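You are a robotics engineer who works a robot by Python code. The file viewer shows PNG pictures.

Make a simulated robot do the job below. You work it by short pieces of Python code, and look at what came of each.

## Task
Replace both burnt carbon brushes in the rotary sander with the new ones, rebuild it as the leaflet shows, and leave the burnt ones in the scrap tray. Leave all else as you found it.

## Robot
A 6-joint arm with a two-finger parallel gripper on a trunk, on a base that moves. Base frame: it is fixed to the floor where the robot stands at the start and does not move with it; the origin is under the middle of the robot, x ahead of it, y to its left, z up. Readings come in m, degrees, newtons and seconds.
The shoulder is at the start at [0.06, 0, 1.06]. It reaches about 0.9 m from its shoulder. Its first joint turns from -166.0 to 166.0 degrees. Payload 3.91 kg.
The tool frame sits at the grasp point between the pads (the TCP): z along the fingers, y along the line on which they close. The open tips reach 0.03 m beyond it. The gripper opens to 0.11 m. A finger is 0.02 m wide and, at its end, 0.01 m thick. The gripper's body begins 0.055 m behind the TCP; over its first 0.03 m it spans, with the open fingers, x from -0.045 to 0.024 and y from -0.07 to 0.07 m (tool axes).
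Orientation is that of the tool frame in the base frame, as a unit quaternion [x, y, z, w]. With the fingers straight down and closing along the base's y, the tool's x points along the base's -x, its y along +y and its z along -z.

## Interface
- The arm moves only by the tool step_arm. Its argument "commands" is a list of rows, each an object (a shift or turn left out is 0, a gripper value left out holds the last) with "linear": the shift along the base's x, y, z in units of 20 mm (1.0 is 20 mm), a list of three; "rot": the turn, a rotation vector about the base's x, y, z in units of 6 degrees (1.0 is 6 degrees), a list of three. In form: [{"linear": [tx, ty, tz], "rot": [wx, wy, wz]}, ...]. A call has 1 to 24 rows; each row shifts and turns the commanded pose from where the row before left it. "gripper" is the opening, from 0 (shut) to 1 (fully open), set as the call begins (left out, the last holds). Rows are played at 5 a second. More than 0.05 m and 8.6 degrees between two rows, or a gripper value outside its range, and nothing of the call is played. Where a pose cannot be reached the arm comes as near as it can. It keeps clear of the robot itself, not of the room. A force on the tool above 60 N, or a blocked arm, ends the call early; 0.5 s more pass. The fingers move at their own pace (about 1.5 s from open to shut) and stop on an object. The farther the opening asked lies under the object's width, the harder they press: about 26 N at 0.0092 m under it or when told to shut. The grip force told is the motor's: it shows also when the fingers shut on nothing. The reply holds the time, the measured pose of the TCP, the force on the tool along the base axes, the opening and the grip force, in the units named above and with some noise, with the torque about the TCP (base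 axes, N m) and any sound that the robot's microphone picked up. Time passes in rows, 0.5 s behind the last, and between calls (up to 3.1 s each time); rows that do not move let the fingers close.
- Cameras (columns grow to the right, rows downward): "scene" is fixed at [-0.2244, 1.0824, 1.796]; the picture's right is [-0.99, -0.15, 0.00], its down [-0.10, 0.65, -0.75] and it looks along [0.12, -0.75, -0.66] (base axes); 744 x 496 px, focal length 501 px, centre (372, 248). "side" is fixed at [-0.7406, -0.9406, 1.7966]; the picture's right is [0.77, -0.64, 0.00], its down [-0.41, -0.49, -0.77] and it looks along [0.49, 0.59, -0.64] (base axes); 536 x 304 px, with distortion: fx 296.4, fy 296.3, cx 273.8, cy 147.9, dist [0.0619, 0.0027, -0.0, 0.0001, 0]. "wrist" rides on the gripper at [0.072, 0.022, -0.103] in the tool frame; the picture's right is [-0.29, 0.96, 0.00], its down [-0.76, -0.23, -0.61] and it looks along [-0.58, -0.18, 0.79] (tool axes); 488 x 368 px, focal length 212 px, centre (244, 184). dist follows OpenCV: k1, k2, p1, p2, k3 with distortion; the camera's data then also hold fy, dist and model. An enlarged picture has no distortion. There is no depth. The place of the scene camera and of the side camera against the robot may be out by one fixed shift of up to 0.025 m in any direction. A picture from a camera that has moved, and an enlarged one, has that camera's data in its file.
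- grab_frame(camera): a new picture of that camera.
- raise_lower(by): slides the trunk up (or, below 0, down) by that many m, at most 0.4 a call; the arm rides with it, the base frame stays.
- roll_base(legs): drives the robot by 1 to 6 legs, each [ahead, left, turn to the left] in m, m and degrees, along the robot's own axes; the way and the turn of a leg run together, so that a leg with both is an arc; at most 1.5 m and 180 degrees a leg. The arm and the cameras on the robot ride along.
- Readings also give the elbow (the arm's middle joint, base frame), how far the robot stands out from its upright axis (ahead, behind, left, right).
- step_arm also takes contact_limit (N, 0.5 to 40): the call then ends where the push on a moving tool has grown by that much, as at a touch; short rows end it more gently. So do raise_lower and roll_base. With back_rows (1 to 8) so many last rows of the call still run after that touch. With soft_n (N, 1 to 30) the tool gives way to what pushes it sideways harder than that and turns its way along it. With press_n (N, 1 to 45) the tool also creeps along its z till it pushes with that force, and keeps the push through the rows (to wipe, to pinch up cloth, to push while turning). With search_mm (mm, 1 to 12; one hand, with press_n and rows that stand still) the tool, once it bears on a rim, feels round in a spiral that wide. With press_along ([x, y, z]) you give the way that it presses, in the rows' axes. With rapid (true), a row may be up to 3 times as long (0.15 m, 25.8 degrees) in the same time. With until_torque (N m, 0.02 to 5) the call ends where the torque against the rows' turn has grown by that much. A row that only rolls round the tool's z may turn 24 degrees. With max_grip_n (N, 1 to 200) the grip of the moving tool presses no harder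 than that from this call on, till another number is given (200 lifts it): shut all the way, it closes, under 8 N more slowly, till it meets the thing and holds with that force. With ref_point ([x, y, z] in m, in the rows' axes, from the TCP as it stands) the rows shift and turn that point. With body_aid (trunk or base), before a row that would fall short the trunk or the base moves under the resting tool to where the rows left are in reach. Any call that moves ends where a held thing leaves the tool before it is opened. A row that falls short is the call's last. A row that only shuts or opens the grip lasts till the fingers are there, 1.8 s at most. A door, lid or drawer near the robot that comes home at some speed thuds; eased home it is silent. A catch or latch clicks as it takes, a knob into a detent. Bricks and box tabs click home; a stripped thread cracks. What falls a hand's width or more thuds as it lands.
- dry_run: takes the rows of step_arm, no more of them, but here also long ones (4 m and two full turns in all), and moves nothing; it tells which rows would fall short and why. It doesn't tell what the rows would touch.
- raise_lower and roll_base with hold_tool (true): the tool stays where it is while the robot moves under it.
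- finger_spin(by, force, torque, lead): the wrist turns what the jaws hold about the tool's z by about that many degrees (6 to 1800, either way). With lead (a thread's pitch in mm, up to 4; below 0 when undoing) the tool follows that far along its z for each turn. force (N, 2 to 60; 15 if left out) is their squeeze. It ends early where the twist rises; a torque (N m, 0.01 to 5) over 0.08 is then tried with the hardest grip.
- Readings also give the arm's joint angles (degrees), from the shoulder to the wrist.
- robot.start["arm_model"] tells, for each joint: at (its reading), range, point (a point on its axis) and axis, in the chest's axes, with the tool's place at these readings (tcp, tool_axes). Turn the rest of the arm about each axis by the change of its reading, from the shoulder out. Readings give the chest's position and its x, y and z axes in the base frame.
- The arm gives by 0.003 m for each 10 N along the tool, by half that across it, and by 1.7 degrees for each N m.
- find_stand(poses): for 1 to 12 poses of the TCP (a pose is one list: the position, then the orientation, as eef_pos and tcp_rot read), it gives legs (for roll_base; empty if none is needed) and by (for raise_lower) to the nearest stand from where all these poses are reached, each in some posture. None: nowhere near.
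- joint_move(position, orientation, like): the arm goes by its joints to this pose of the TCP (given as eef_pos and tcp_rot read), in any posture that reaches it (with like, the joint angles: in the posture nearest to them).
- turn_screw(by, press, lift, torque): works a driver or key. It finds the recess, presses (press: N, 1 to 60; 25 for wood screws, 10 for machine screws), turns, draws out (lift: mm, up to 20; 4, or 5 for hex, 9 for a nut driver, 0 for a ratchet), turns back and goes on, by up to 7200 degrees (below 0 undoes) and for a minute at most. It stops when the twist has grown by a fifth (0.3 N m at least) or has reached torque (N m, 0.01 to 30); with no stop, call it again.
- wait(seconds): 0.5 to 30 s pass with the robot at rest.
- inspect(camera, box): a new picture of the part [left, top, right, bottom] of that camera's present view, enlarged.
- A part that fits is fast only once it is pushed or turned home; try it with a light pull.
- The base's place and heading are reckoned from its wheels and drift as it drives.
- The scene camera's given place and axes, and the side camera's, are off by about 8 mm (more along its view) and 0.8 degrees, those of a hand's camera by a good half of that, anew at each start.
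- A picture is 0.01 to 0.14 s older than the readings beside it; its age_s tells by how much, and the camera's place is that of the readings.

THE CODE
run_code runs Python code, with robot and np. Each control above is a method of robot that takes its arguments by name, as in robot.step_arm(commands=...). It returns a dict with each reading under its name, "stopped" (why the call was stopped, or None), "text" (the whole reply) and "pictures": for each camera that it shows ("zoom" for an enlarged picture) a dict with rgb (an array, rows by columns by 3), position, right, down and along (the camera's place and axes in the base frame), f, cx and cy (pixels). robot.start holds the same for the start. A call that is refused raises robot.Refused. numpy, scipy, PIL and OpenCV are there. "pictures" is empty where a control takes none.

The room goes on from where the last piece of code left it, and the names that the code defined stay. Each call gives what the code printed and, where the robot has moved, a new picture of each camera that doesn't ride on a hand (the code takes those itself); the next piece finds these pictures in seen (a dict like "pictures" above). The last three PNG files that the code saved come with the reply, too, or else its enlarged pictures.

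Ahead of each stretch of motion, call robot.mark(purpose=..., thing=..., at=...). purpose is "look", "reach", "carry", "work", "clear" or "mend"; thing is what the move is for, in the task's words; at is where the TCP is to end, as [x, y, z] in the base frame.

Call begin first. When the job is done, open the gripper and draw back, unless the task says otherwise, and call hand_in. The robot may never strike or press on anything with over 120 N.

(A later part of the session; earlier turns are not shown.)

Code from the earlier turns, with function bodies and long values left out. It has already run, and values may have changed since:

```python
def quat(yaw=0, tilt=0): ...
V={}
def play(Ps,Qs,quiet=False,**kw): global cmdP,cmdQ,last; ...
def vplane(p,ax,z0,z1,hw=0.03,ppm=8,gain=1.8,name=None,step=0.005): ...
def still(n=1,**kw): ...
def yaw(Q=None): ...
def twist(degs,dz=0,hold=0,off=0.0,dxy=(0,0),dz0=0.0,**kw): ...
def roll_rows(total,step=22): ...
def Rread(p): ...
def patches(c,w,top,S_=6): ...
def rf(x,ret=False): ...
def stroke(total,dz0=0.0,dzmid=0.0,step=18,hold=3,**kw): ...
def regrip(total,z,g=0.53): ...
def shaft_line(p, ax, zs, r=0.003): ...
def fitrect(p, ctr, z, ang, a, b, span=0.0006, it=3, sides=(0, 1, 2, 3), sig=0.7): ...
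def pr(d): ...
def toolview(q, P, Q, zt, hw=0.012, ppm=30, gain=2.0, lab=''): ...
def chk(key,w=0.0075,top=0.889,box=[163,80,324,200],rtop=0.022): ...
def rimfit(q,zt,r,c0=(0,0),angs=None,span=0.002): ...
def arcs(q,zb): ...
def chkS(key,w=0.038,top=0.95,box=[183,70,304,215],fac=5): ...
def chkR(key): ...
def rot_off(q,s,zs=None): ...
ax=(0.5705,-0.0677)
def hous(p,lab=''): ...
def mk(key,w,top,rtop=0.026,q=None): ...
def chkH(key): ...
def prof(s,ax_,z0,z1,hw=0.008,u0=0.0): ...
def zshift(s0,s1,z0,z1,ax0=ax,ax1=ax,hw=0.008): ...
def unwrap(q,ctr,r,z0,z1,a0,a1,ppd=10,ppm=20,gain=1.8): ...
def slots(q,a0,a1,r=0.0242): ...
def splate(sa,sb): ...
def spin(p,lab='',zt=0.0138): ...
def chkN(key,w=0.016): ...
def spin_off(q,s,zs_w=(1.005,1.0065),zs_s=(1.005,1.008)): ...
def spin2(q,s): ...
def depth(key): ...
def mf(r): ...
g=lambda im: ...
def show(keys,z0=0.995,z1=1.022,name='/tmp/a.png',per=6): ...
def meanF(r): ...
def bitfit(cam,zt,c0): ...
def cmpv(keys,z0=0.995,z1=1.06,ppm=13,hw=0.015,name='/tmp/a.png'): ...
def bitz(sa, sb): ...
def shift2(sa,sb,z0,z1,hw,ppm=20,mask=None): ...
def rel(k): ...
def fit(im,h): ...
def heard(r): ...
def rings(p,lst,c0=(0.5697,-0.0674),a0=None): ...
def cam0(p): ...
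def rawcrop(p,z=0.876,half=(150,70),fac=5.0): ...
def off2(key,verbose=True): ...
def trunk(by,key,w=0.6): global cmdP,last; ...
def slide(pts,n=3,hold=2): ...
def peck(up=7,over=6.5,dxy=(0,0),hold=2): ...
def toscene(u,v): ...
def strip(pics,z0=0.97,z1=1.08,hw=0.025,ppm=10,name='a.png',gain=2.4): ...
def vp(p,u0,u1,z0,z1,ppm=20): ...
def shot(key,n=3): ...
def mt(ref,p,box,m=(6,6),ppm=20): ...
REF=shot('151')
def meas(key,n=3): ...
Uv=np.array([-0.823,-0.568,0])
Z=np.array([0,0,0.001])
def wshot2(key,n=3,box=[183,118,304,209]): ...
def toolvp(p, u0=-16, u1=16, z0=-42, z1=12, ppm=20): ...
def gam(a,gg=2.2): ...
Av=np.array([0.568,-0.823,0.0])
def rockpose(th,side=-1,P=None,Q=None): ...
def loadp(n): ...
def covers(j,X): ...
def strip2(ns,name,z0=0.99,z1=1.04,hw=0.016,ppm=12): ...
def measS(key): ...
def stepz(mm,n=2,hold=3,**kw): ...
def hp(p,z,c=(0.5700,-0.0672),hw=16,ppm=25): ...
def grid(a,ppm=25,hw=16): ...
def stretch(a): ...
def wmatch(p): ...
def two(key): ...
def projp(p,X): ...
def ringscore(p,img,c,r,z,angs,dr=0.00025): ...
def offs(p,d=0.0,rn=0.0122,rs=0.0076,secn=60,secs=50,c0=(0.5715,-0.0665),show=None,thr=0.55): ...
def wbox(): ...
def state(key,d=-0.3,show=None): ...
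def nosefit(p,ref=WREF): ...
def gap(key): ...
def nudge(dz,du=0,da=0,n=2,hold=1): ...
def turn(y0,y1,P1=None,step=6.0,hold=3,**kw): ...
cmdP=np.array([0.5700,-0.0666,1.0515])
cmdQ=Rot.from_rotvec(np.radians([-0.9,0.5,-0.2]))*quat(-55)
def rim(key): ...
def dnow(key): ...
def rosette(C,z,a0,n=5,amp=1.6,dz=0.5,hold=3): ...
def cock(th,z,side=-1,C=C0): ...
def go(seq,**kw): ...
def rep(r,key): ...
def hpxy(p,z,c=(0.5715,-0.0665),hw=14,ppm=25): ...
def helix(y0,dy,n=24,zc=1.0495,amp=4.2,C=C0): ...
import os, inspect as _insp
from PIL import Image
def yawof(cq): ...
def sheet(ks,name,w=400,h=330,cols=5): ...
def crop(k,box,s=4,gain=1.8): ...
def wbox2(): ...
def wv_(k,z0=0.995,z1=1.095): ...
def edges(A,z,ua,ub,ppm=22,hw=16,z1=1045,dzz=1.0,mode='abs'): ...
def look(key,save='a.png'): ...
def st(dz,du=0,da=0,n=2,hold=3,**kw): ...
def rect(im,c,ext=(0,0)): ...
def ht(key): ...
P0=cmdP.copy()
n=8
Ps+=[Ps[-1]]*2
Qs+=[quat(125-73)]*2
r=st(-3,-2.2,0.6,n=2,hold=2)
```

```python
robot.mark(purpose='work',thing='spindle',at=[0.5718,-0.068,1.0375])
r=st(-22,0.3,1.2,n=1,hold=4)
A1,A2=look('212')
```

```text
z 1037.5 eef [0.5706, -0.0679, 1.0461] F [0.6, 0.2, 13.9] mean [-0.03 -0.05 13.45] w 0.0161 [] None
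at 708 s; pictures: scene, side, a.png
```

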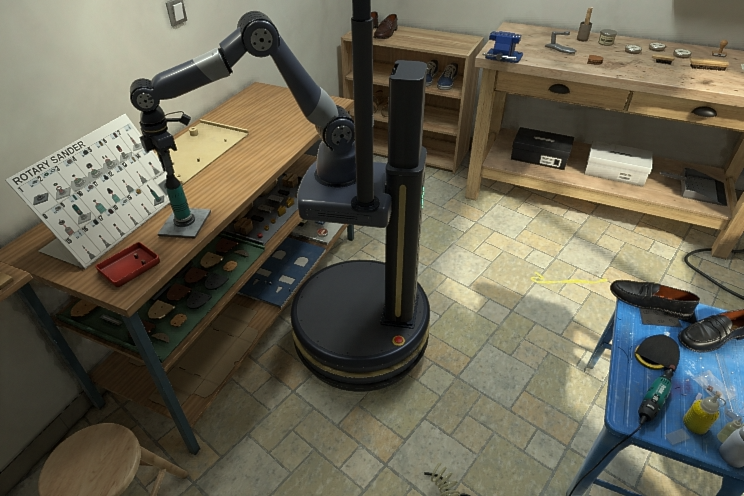

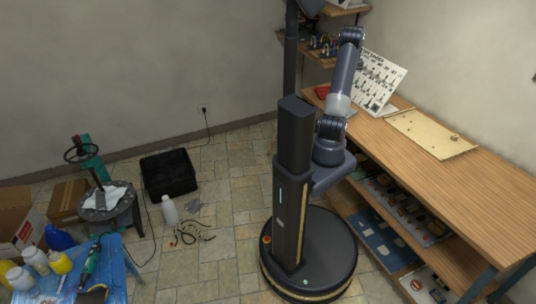

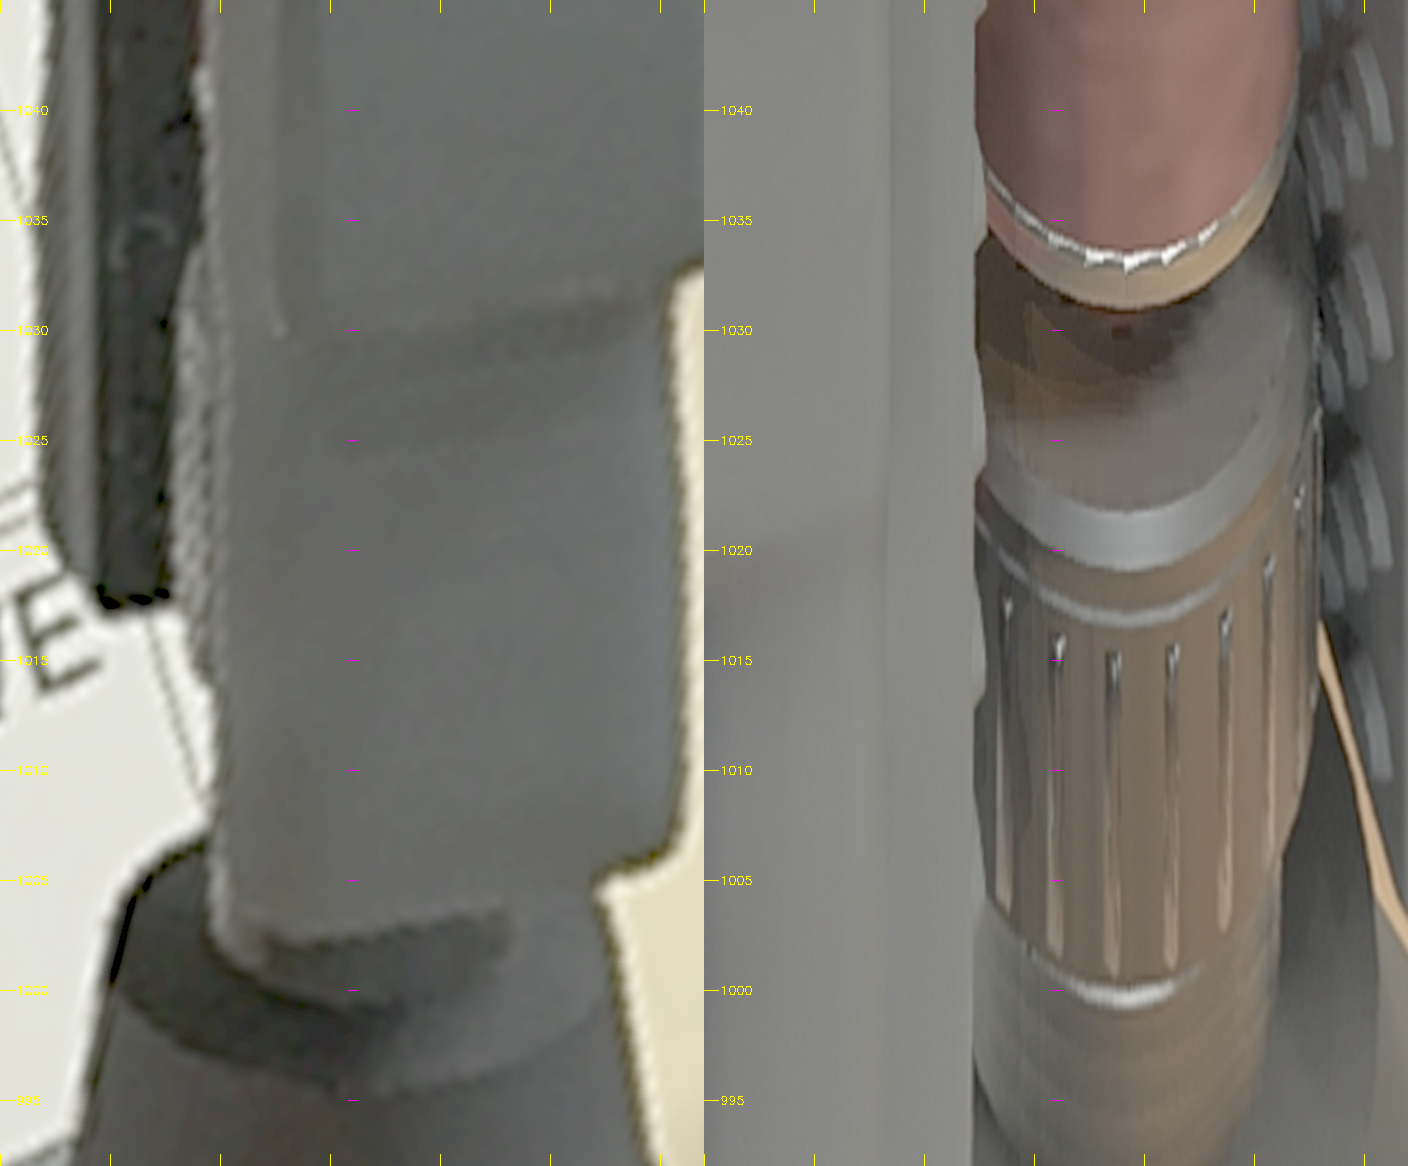

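```python
def rel_a(A2): 
    return round(edges(A2,1001,8,12.6)-edges(A2,1000,12.8,15.9),2)
def left_u(A1): return round(edges(A1,1022,-10,-6.2),2)
print('start',rel_a(A2),left_u(A1))
for k,(du,da) in enumerate([(0,1.3),(0,-2.6),(0,1.3)]):
    r=st(0,du,da,n=2,hold=4); mf=meanF(r)
    A1,A2=look('213_%d'%k,'abc'[k]+'.png'); print('    Fu,Fa',round(mf@Uv,2),round(mf@Av,2),'rel a',rel_a(A2),'u',left_u(A1),r['ft_torque'])
Image.fromarray(np.hstack([vplane(V['w'+k],ax,0.992,1.022,hw=0.018,ppm=14,gain=2.0) for k in ('212','213_0','213_1','213_2')])).save('a.png')
os.remove('b.png'); os.remove('c.png')
```

```text
start -4.59 -8.25
z 1037.5 eef [0.5706, -0.0684, 1.0447] F [1.0, 1.2, 11.1] mean [-0.21  1.29 11.08] w 0.0161 [] None
    Fu,Fa -0.56 -1.18 rel a -3.41 u -8.07 [0.05, 0.02, 0.03]
z 1037.5 eef [0.5723, -0.0656, 1.0453] F [-1.2, -0.1, 12.0] mean [ 0.01 -0.36 10.8 ] w 0.0161 [] None
    Fu,Fa 0.2 0.3 rel a -6.14 u -9.57 [0.0, -0.03, 0.03]
z 1037.5 eef [0.5722, -0.0672, 1.0445] F [-0.7, 0.3, 11.5] mean [-0.01 -0.35 10.66] w 0.0161 [] None
    Fu,Fa 0.21 0.28 rel a -2.86 u -9.3 [-0.03, -0.01, 0.01]
at 712 s; pictures: scene, side
```

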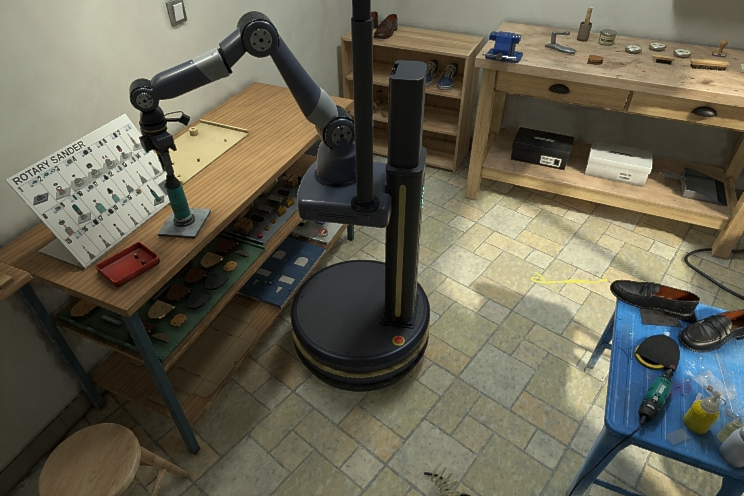

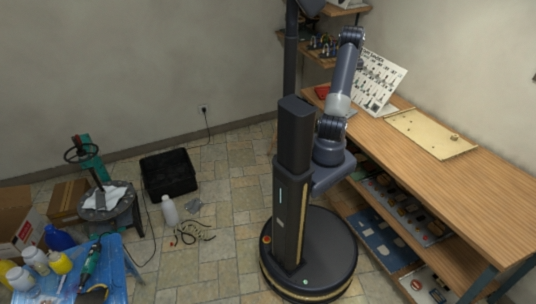

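```python
strip([V[k] for k in ('s188a','s189a','s190_0','s190_1','s190_2','s211')],0.992,1.03,0.0115,14,'a.png')
strip([V[k] for k in ('s191_0','s191_1','s191_2','s191_3','s191_4','s192_10.5')],0.992,1.03,0.0115,14,'b.png')
strip([V[k] for k in ('s193_0','s193_1','s193_2','s193_3','s193_4','s194_0')],0.992,1.03,0.0115,14,'c.png')
```

```text
at 712 s; pictures: a.png, b.png, c.png
```

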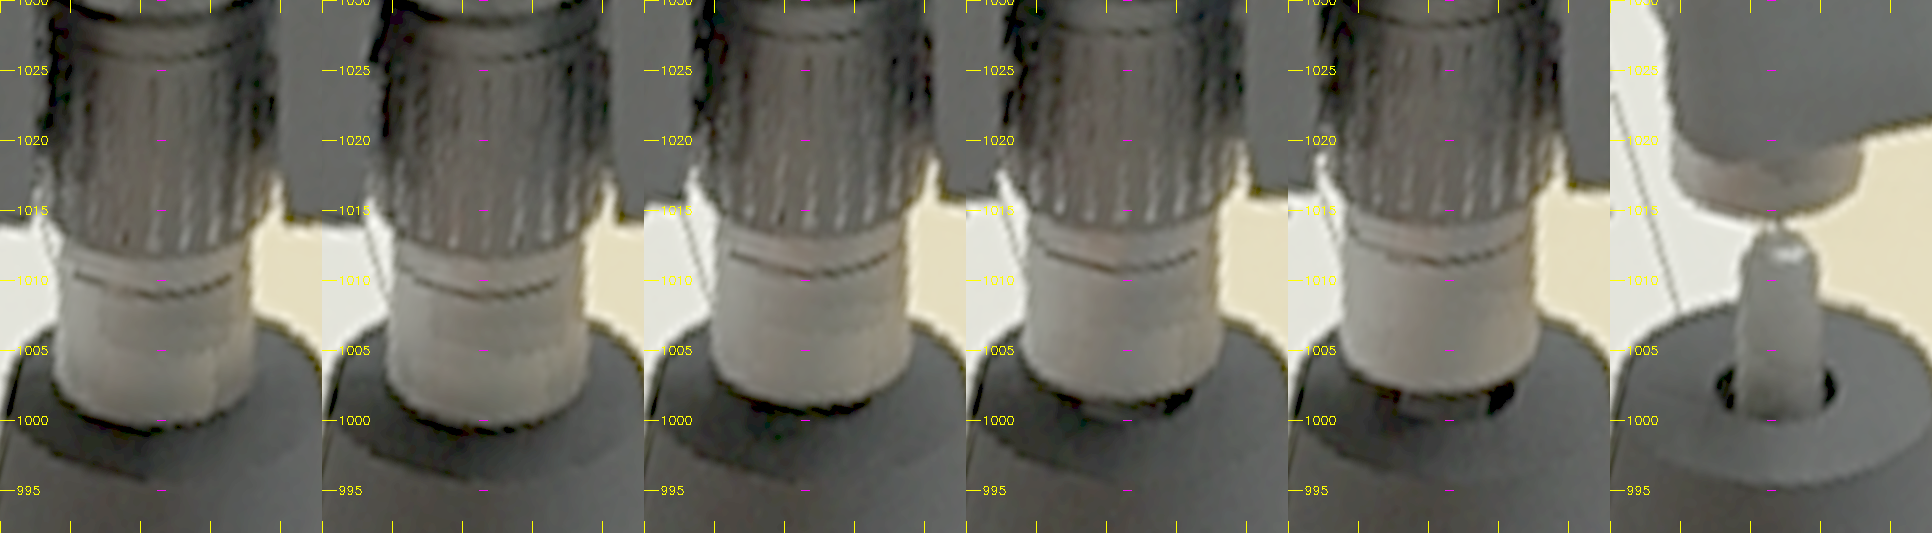

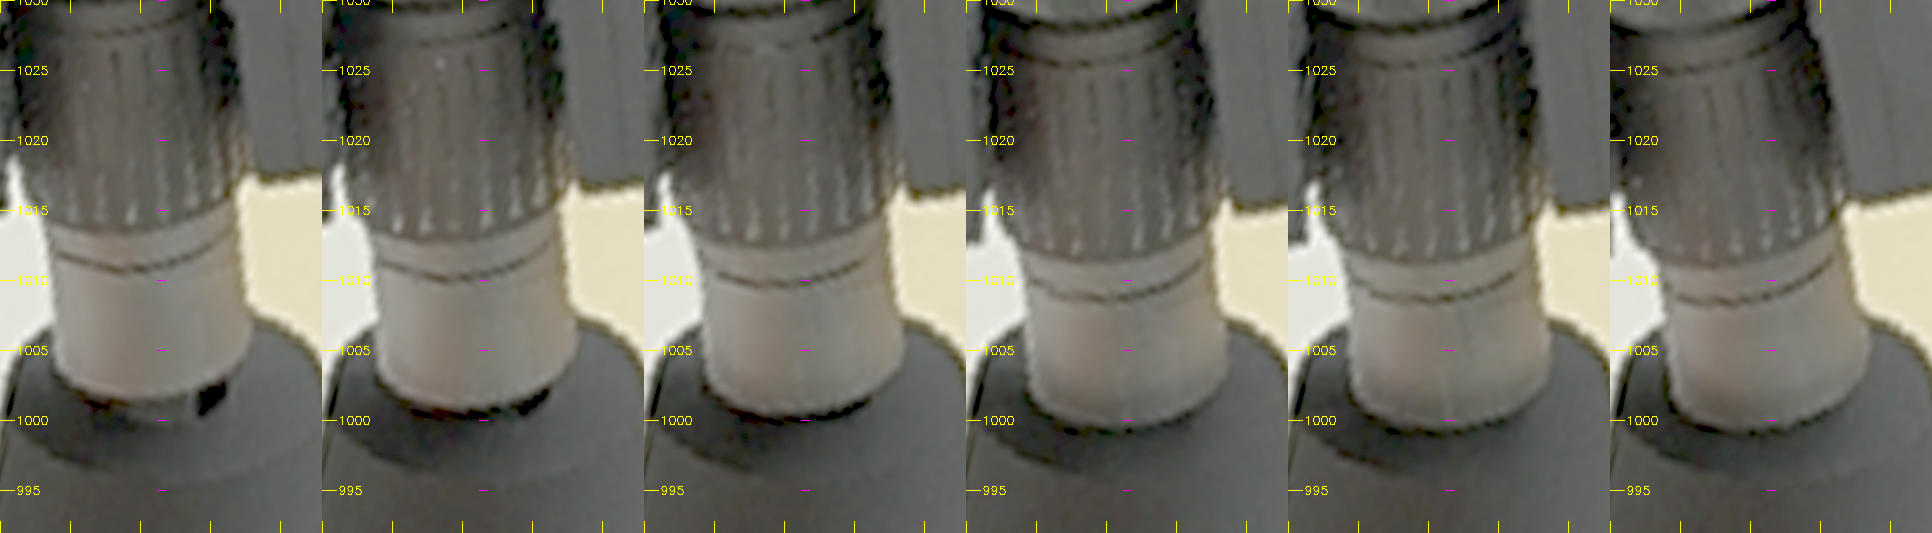

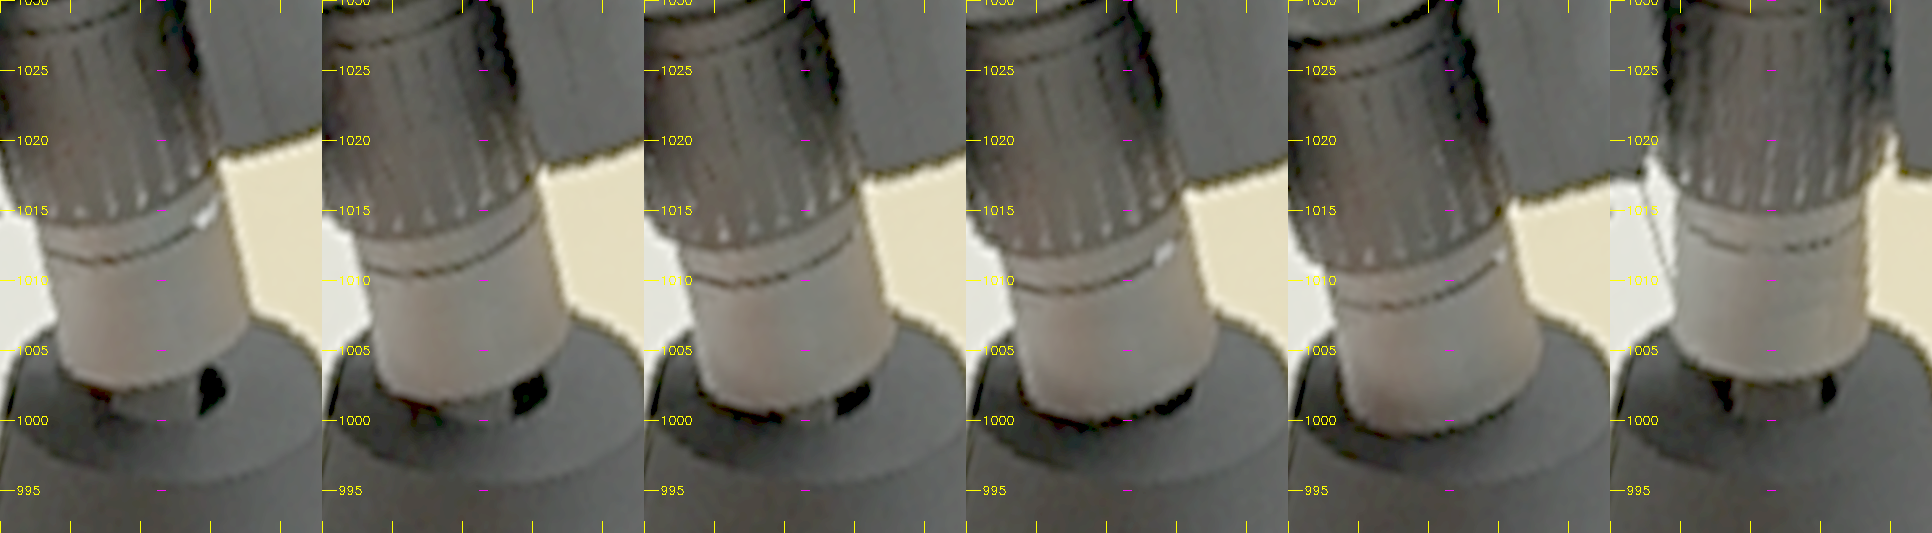

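```python
strip([V[k] for k in ('s184a','s184b','s185_0','s185_2','s185_4','s186a','s187a','s187b')],0.992,1.035,0.0115,11,'a.png')
strip([V[k] for k in ('s175','s176','s177','s178_0','s178_3','s178_5','s179','s180')],0.992,1.035,0.0115,11,'b.png')
strip([V[k] for k in ('s163a','s164a','s165a','s166','s167a','s168a','s169a','s170a')],0.992,1.035,0.0115,11,'c.png')
```

```text
at 712 s; pictures: none, as the robot has not moved
```

View /workdir/runs/start0/a.png

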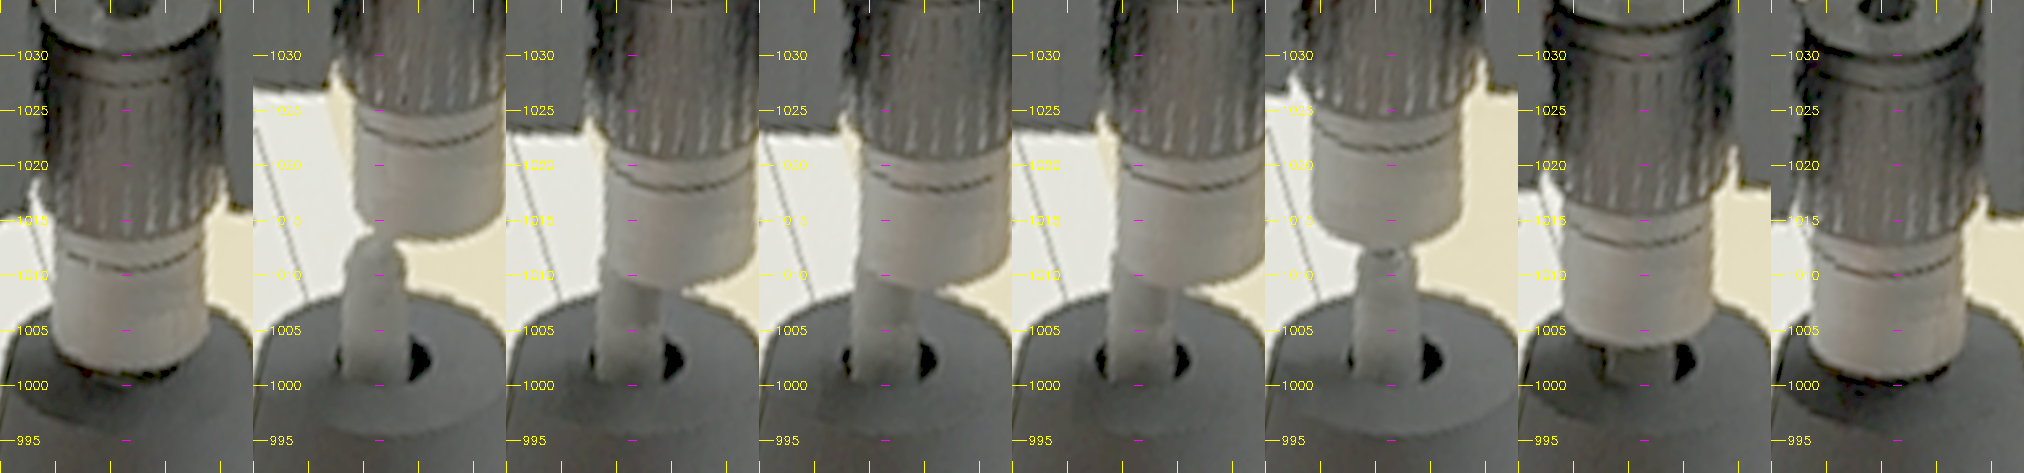

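View /workdir/runs/start0/b.png

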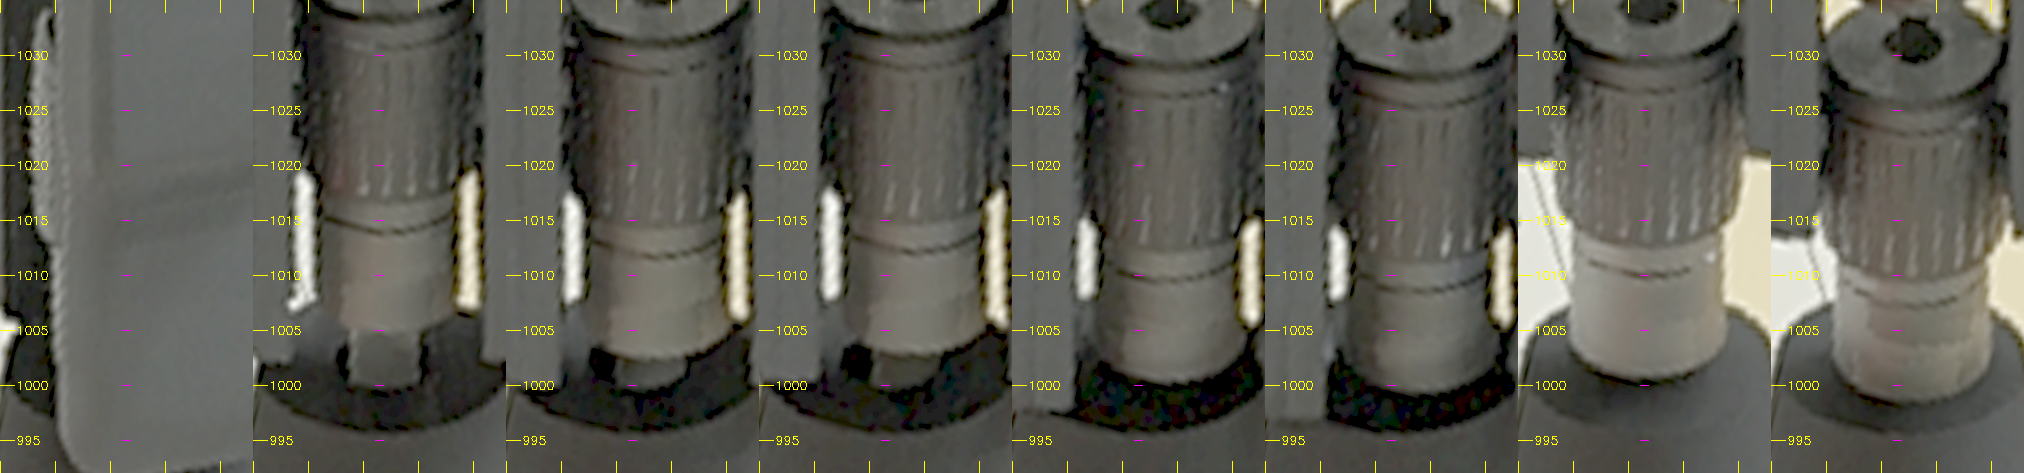

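View /workdir/runs/start0/c.png

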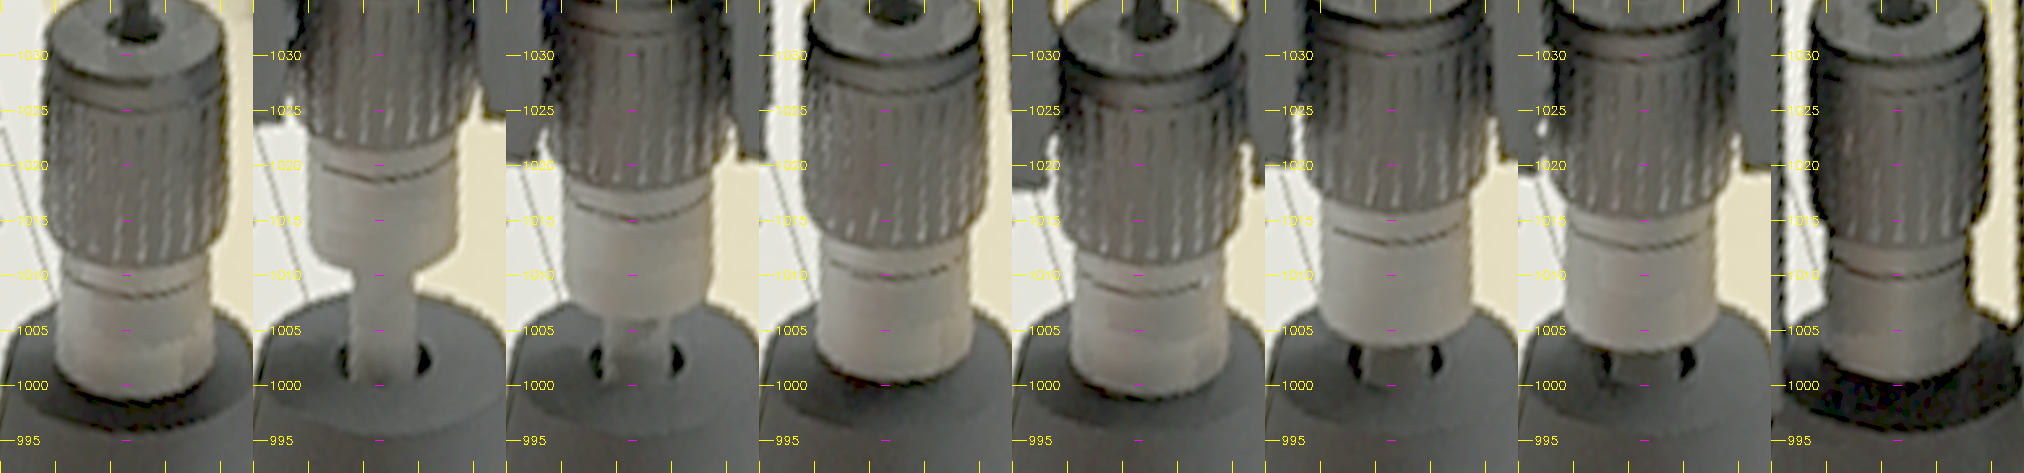

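```python
robot.mark(purpose='work',thing='spindle',at=[0.5712,-0.0675,1.0485])
r=st(11,0.5,0,n=3,hold=3)
if meanF(r)[2]>-1.5:
    robot.mark(purpose='mend',thing='spindle',at=[0.5710,-0.0675,1.0625])
    P0=cmdP.copy(); Cx=np.array([0.5710,-0.0675])
    zs=[1.053,1.060,1.072,1.092,1.118,1.145,1.168,1.182,1.186,1.180,1.165,1.143,1.118,1.096,1.080,1.070,1.0645,1.0625,1.0625,1.0625]
    dx=[0,0,0,0,0.003,0.010,0.022,0.034,0.040,0.034,0.022,0.010,0.003,0,0,0,0,0,0,0]
    Ps=[np.r_[Cx-np.array([d_,0]),z_] for z_,d_ in zip(zs,dx)]
    r=play(Ps,[cmdQ]*len(Ps)); print(heard(r))
    A1,A2=look('214')
```

```text
z 1048.5 eef [0.5718, -0.0687, 1.0511] F [0.1, 0.2, -0.2] mean [-0.19  0.47 -0.57] w 0.0161 [] None
t=717.7 eef=[0.5711, -0.0674, 1.0663] cam=[ 0.5719 -0.0673  1.0655] cmd=[ 0.571  -0.0675  1.0625] rotErr=[-0.27  0.01  0.13] F=[0.9, 0.7, -0.8] M=[0.01, -0.02, 0.01] w=0.0161 g=25.9 stop=None mean force: [-0.16, -0.27, -0.4] | joints allow a turn about the tool's z of: [190.0, -150.0]
[]
at 718 s; pictures: scene, side, a.png
```

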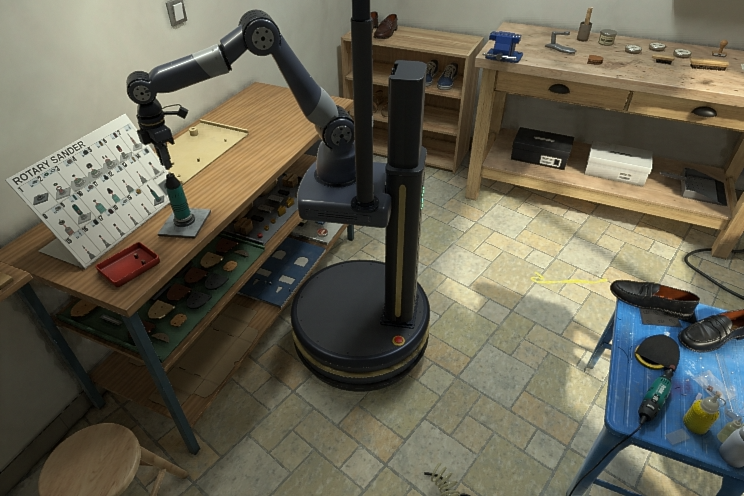

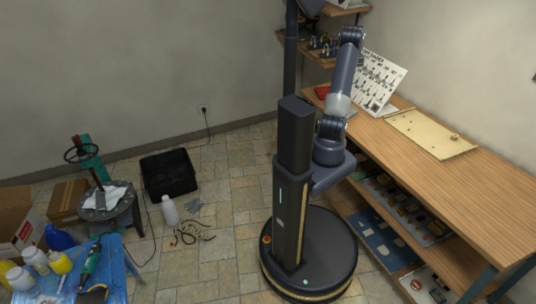

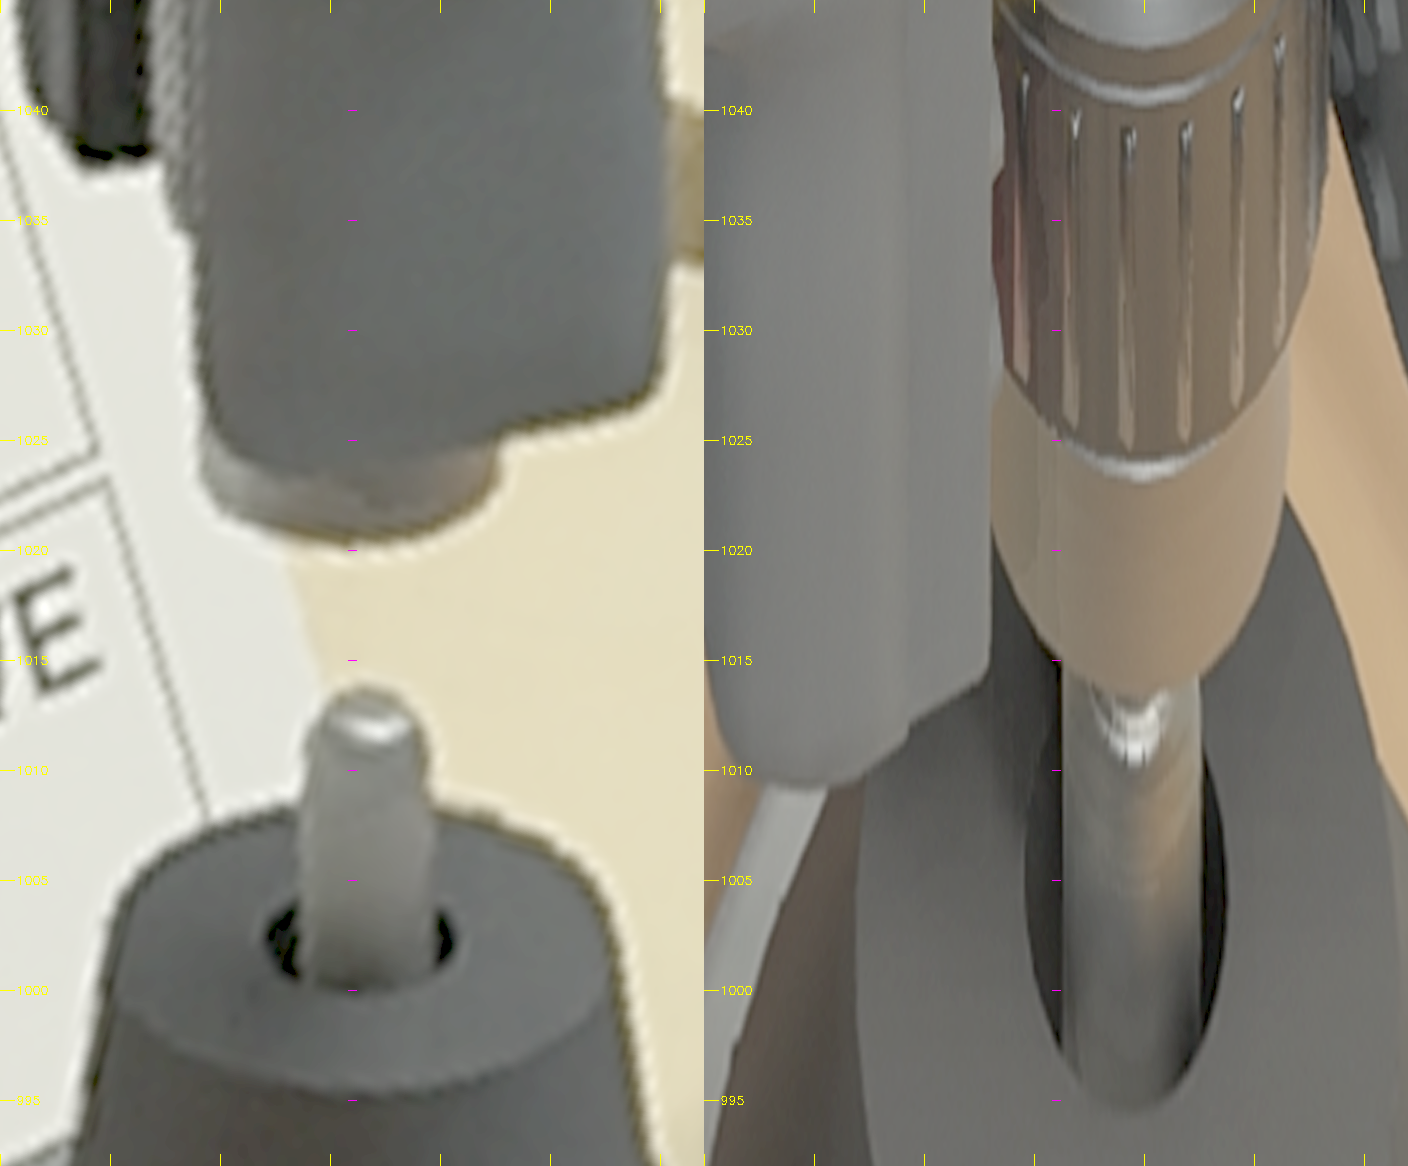

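```python
robot.mark(purpose='work',thing='spindle',at=[0.5706,-0.0678,1.0445])
r=st(-16.5,0.6,0.1,n=6,hold=2)
A1,A2=look('215'); print('rel a',rel_a(A2),'u',left_u(A1))
r=robot.step_arm(commands=[dict(linear=[0,0,0],rot=[0,0,0])]*6,press_n=16,search_mm=2); last=r
print(r['text'])
A1,A2=look('216','b.png')
```

```text
z 1046.0 eef [0.572, -0.0676, 1.046] F [1.1, -0.8, 1.3] mean [-0.1  -0.05  0.82] w 0.0161 [] None
rel a -3.91 u -8.39
time: 736.4
eef_pos: [0.569, -0.0682, 1.045]
tcp_rot: [-0.432, 0.902, 0.0, 0.002]
ft_force: [1.4, -0.2, 5.3]
mean force: [-0.33, 0.61, 7.2]
ft_torque: [0.04, -0.02, 0.03]
width: 0.016
grasp_force: 26.4
joint angles: [-30.9, 37.1, 0.0, 68.2, 0.1, 74.5, -21.5]
elbow: [0.2911, -0.2262, 1.366]
joints allow a turn about the tool's z of: [190.0, -150.0]
the tool went since the first touch: [-0.0018, -0.0005, -0.0002]
trunk travel left (down, up): [-0.5, 0.09]
robot x, y, heading: [0.0633, -0.3259, -1.0]
stands out: [0.559, 0.296, 0.317, 0.296]
chest position: [0.0652, -0.3237, 1.0598]
chest axes: [[0.9999, -0.0171, -0.0005], [0.0171, 0.9999, -0.001], [0.0005, 0.001, 1.0]]
at 736 s; pictures: scene, side, a.png, b.png
```

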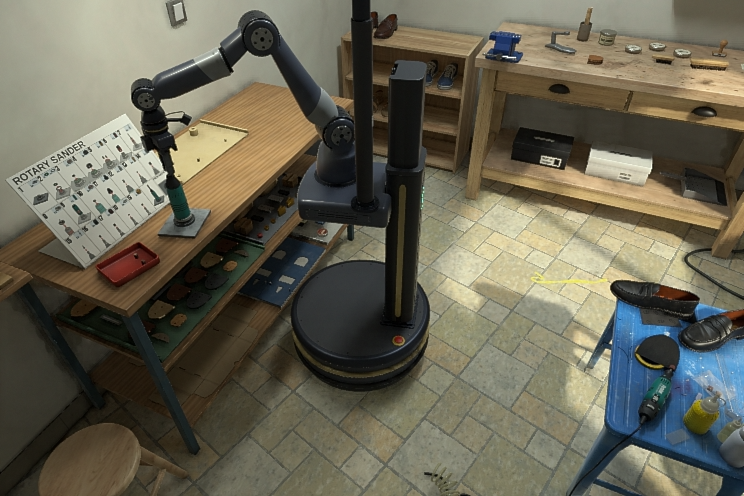

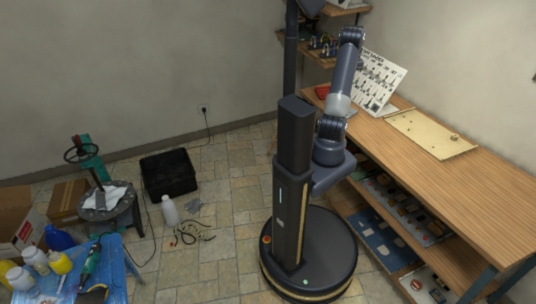

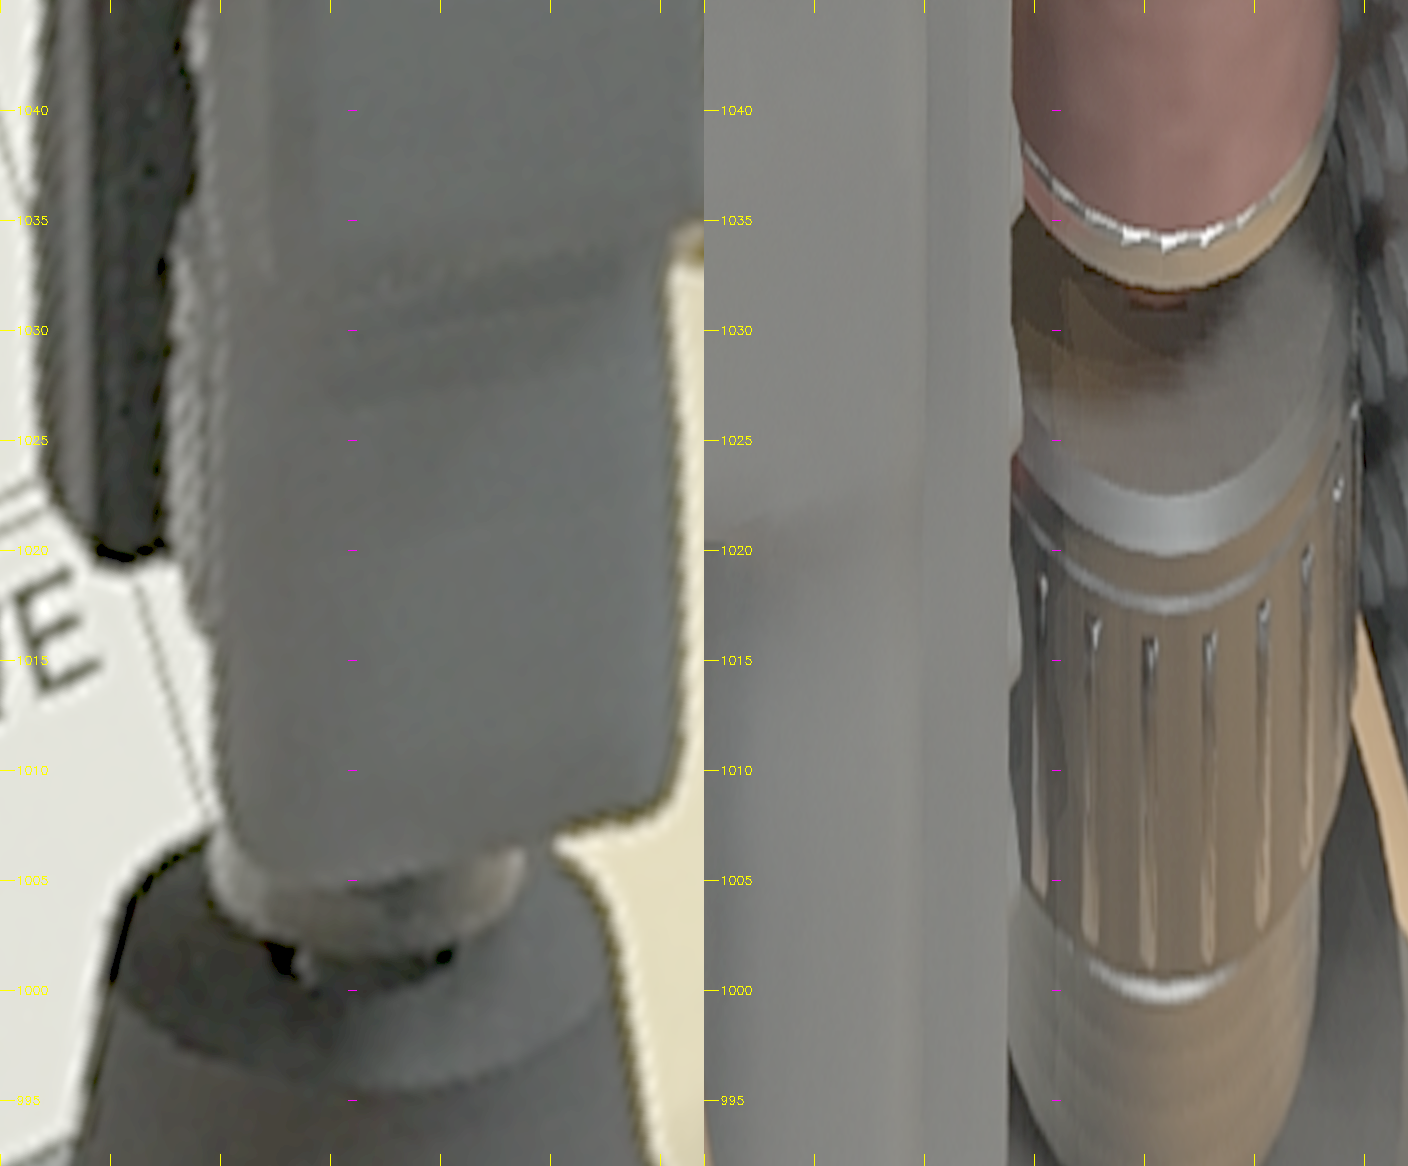

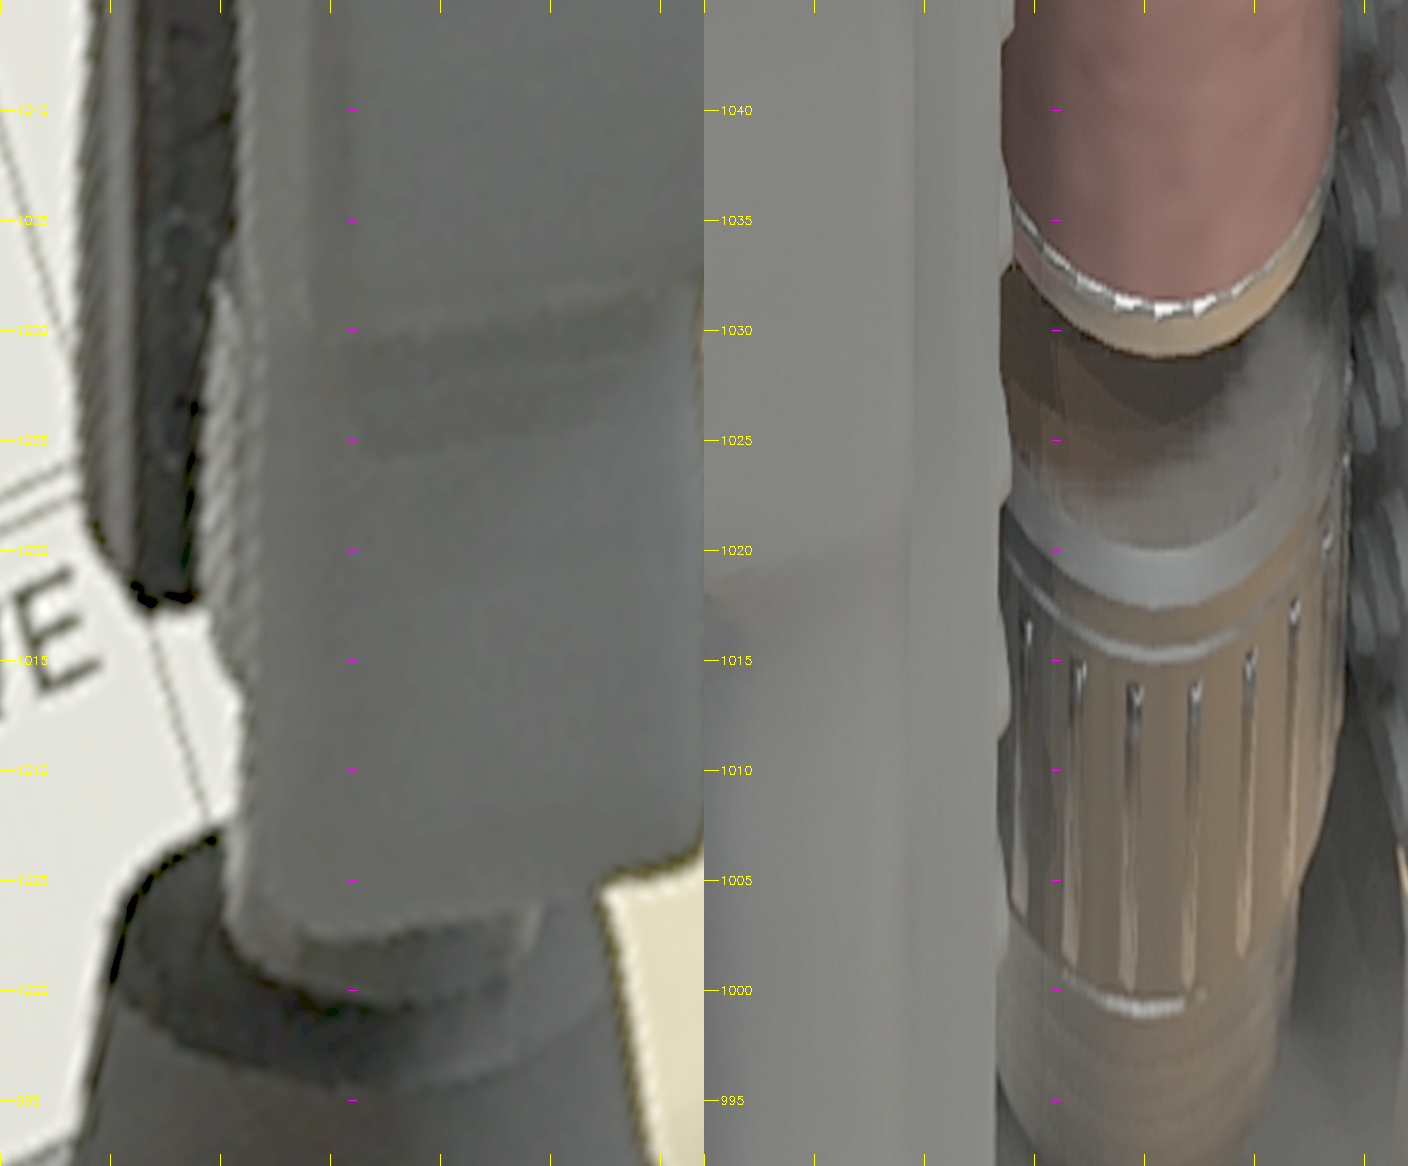

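```python
cmdP=np.array([0.5688,-0.0684,1.0415])
robot.mark(purpose='work',thing='spindle',at=[0.5705,-0.0673,1.0485])
P1=np.array([0.5705,-0.0673,1.0485]); P0=cmdP.copy()
Ps=[P0+(P1-P0)*f for f in (0.5,1,1,1,1,1)]
r=play(Ps,[cmdQ]*6); print(heard(r))
A1,A2=look('217'); print('rel a',rel_a(A2),'u',left_u(A1))
```

```text
t=737.6 eef=[0.571, -0.069, 1.0481] cam=[ 0.5704 -0.0693  1.0472] cmd=[ 0.5705 -0.0673  1.0485] rotErr=[ 0.11 -0.21 -0.17] F=[0.3, 0.1, -1.2] M=[-0.03, 0.0, -0.03] w=0.016 g=26.3 stop=None mean force: [0.06, -0.11, -0.89] | joints allow a turn about the tool's z of: [190.0, -150.0]
[]
rel a -4.64 u -8.7
at 738 s; pictures: scene, side, a.png
```

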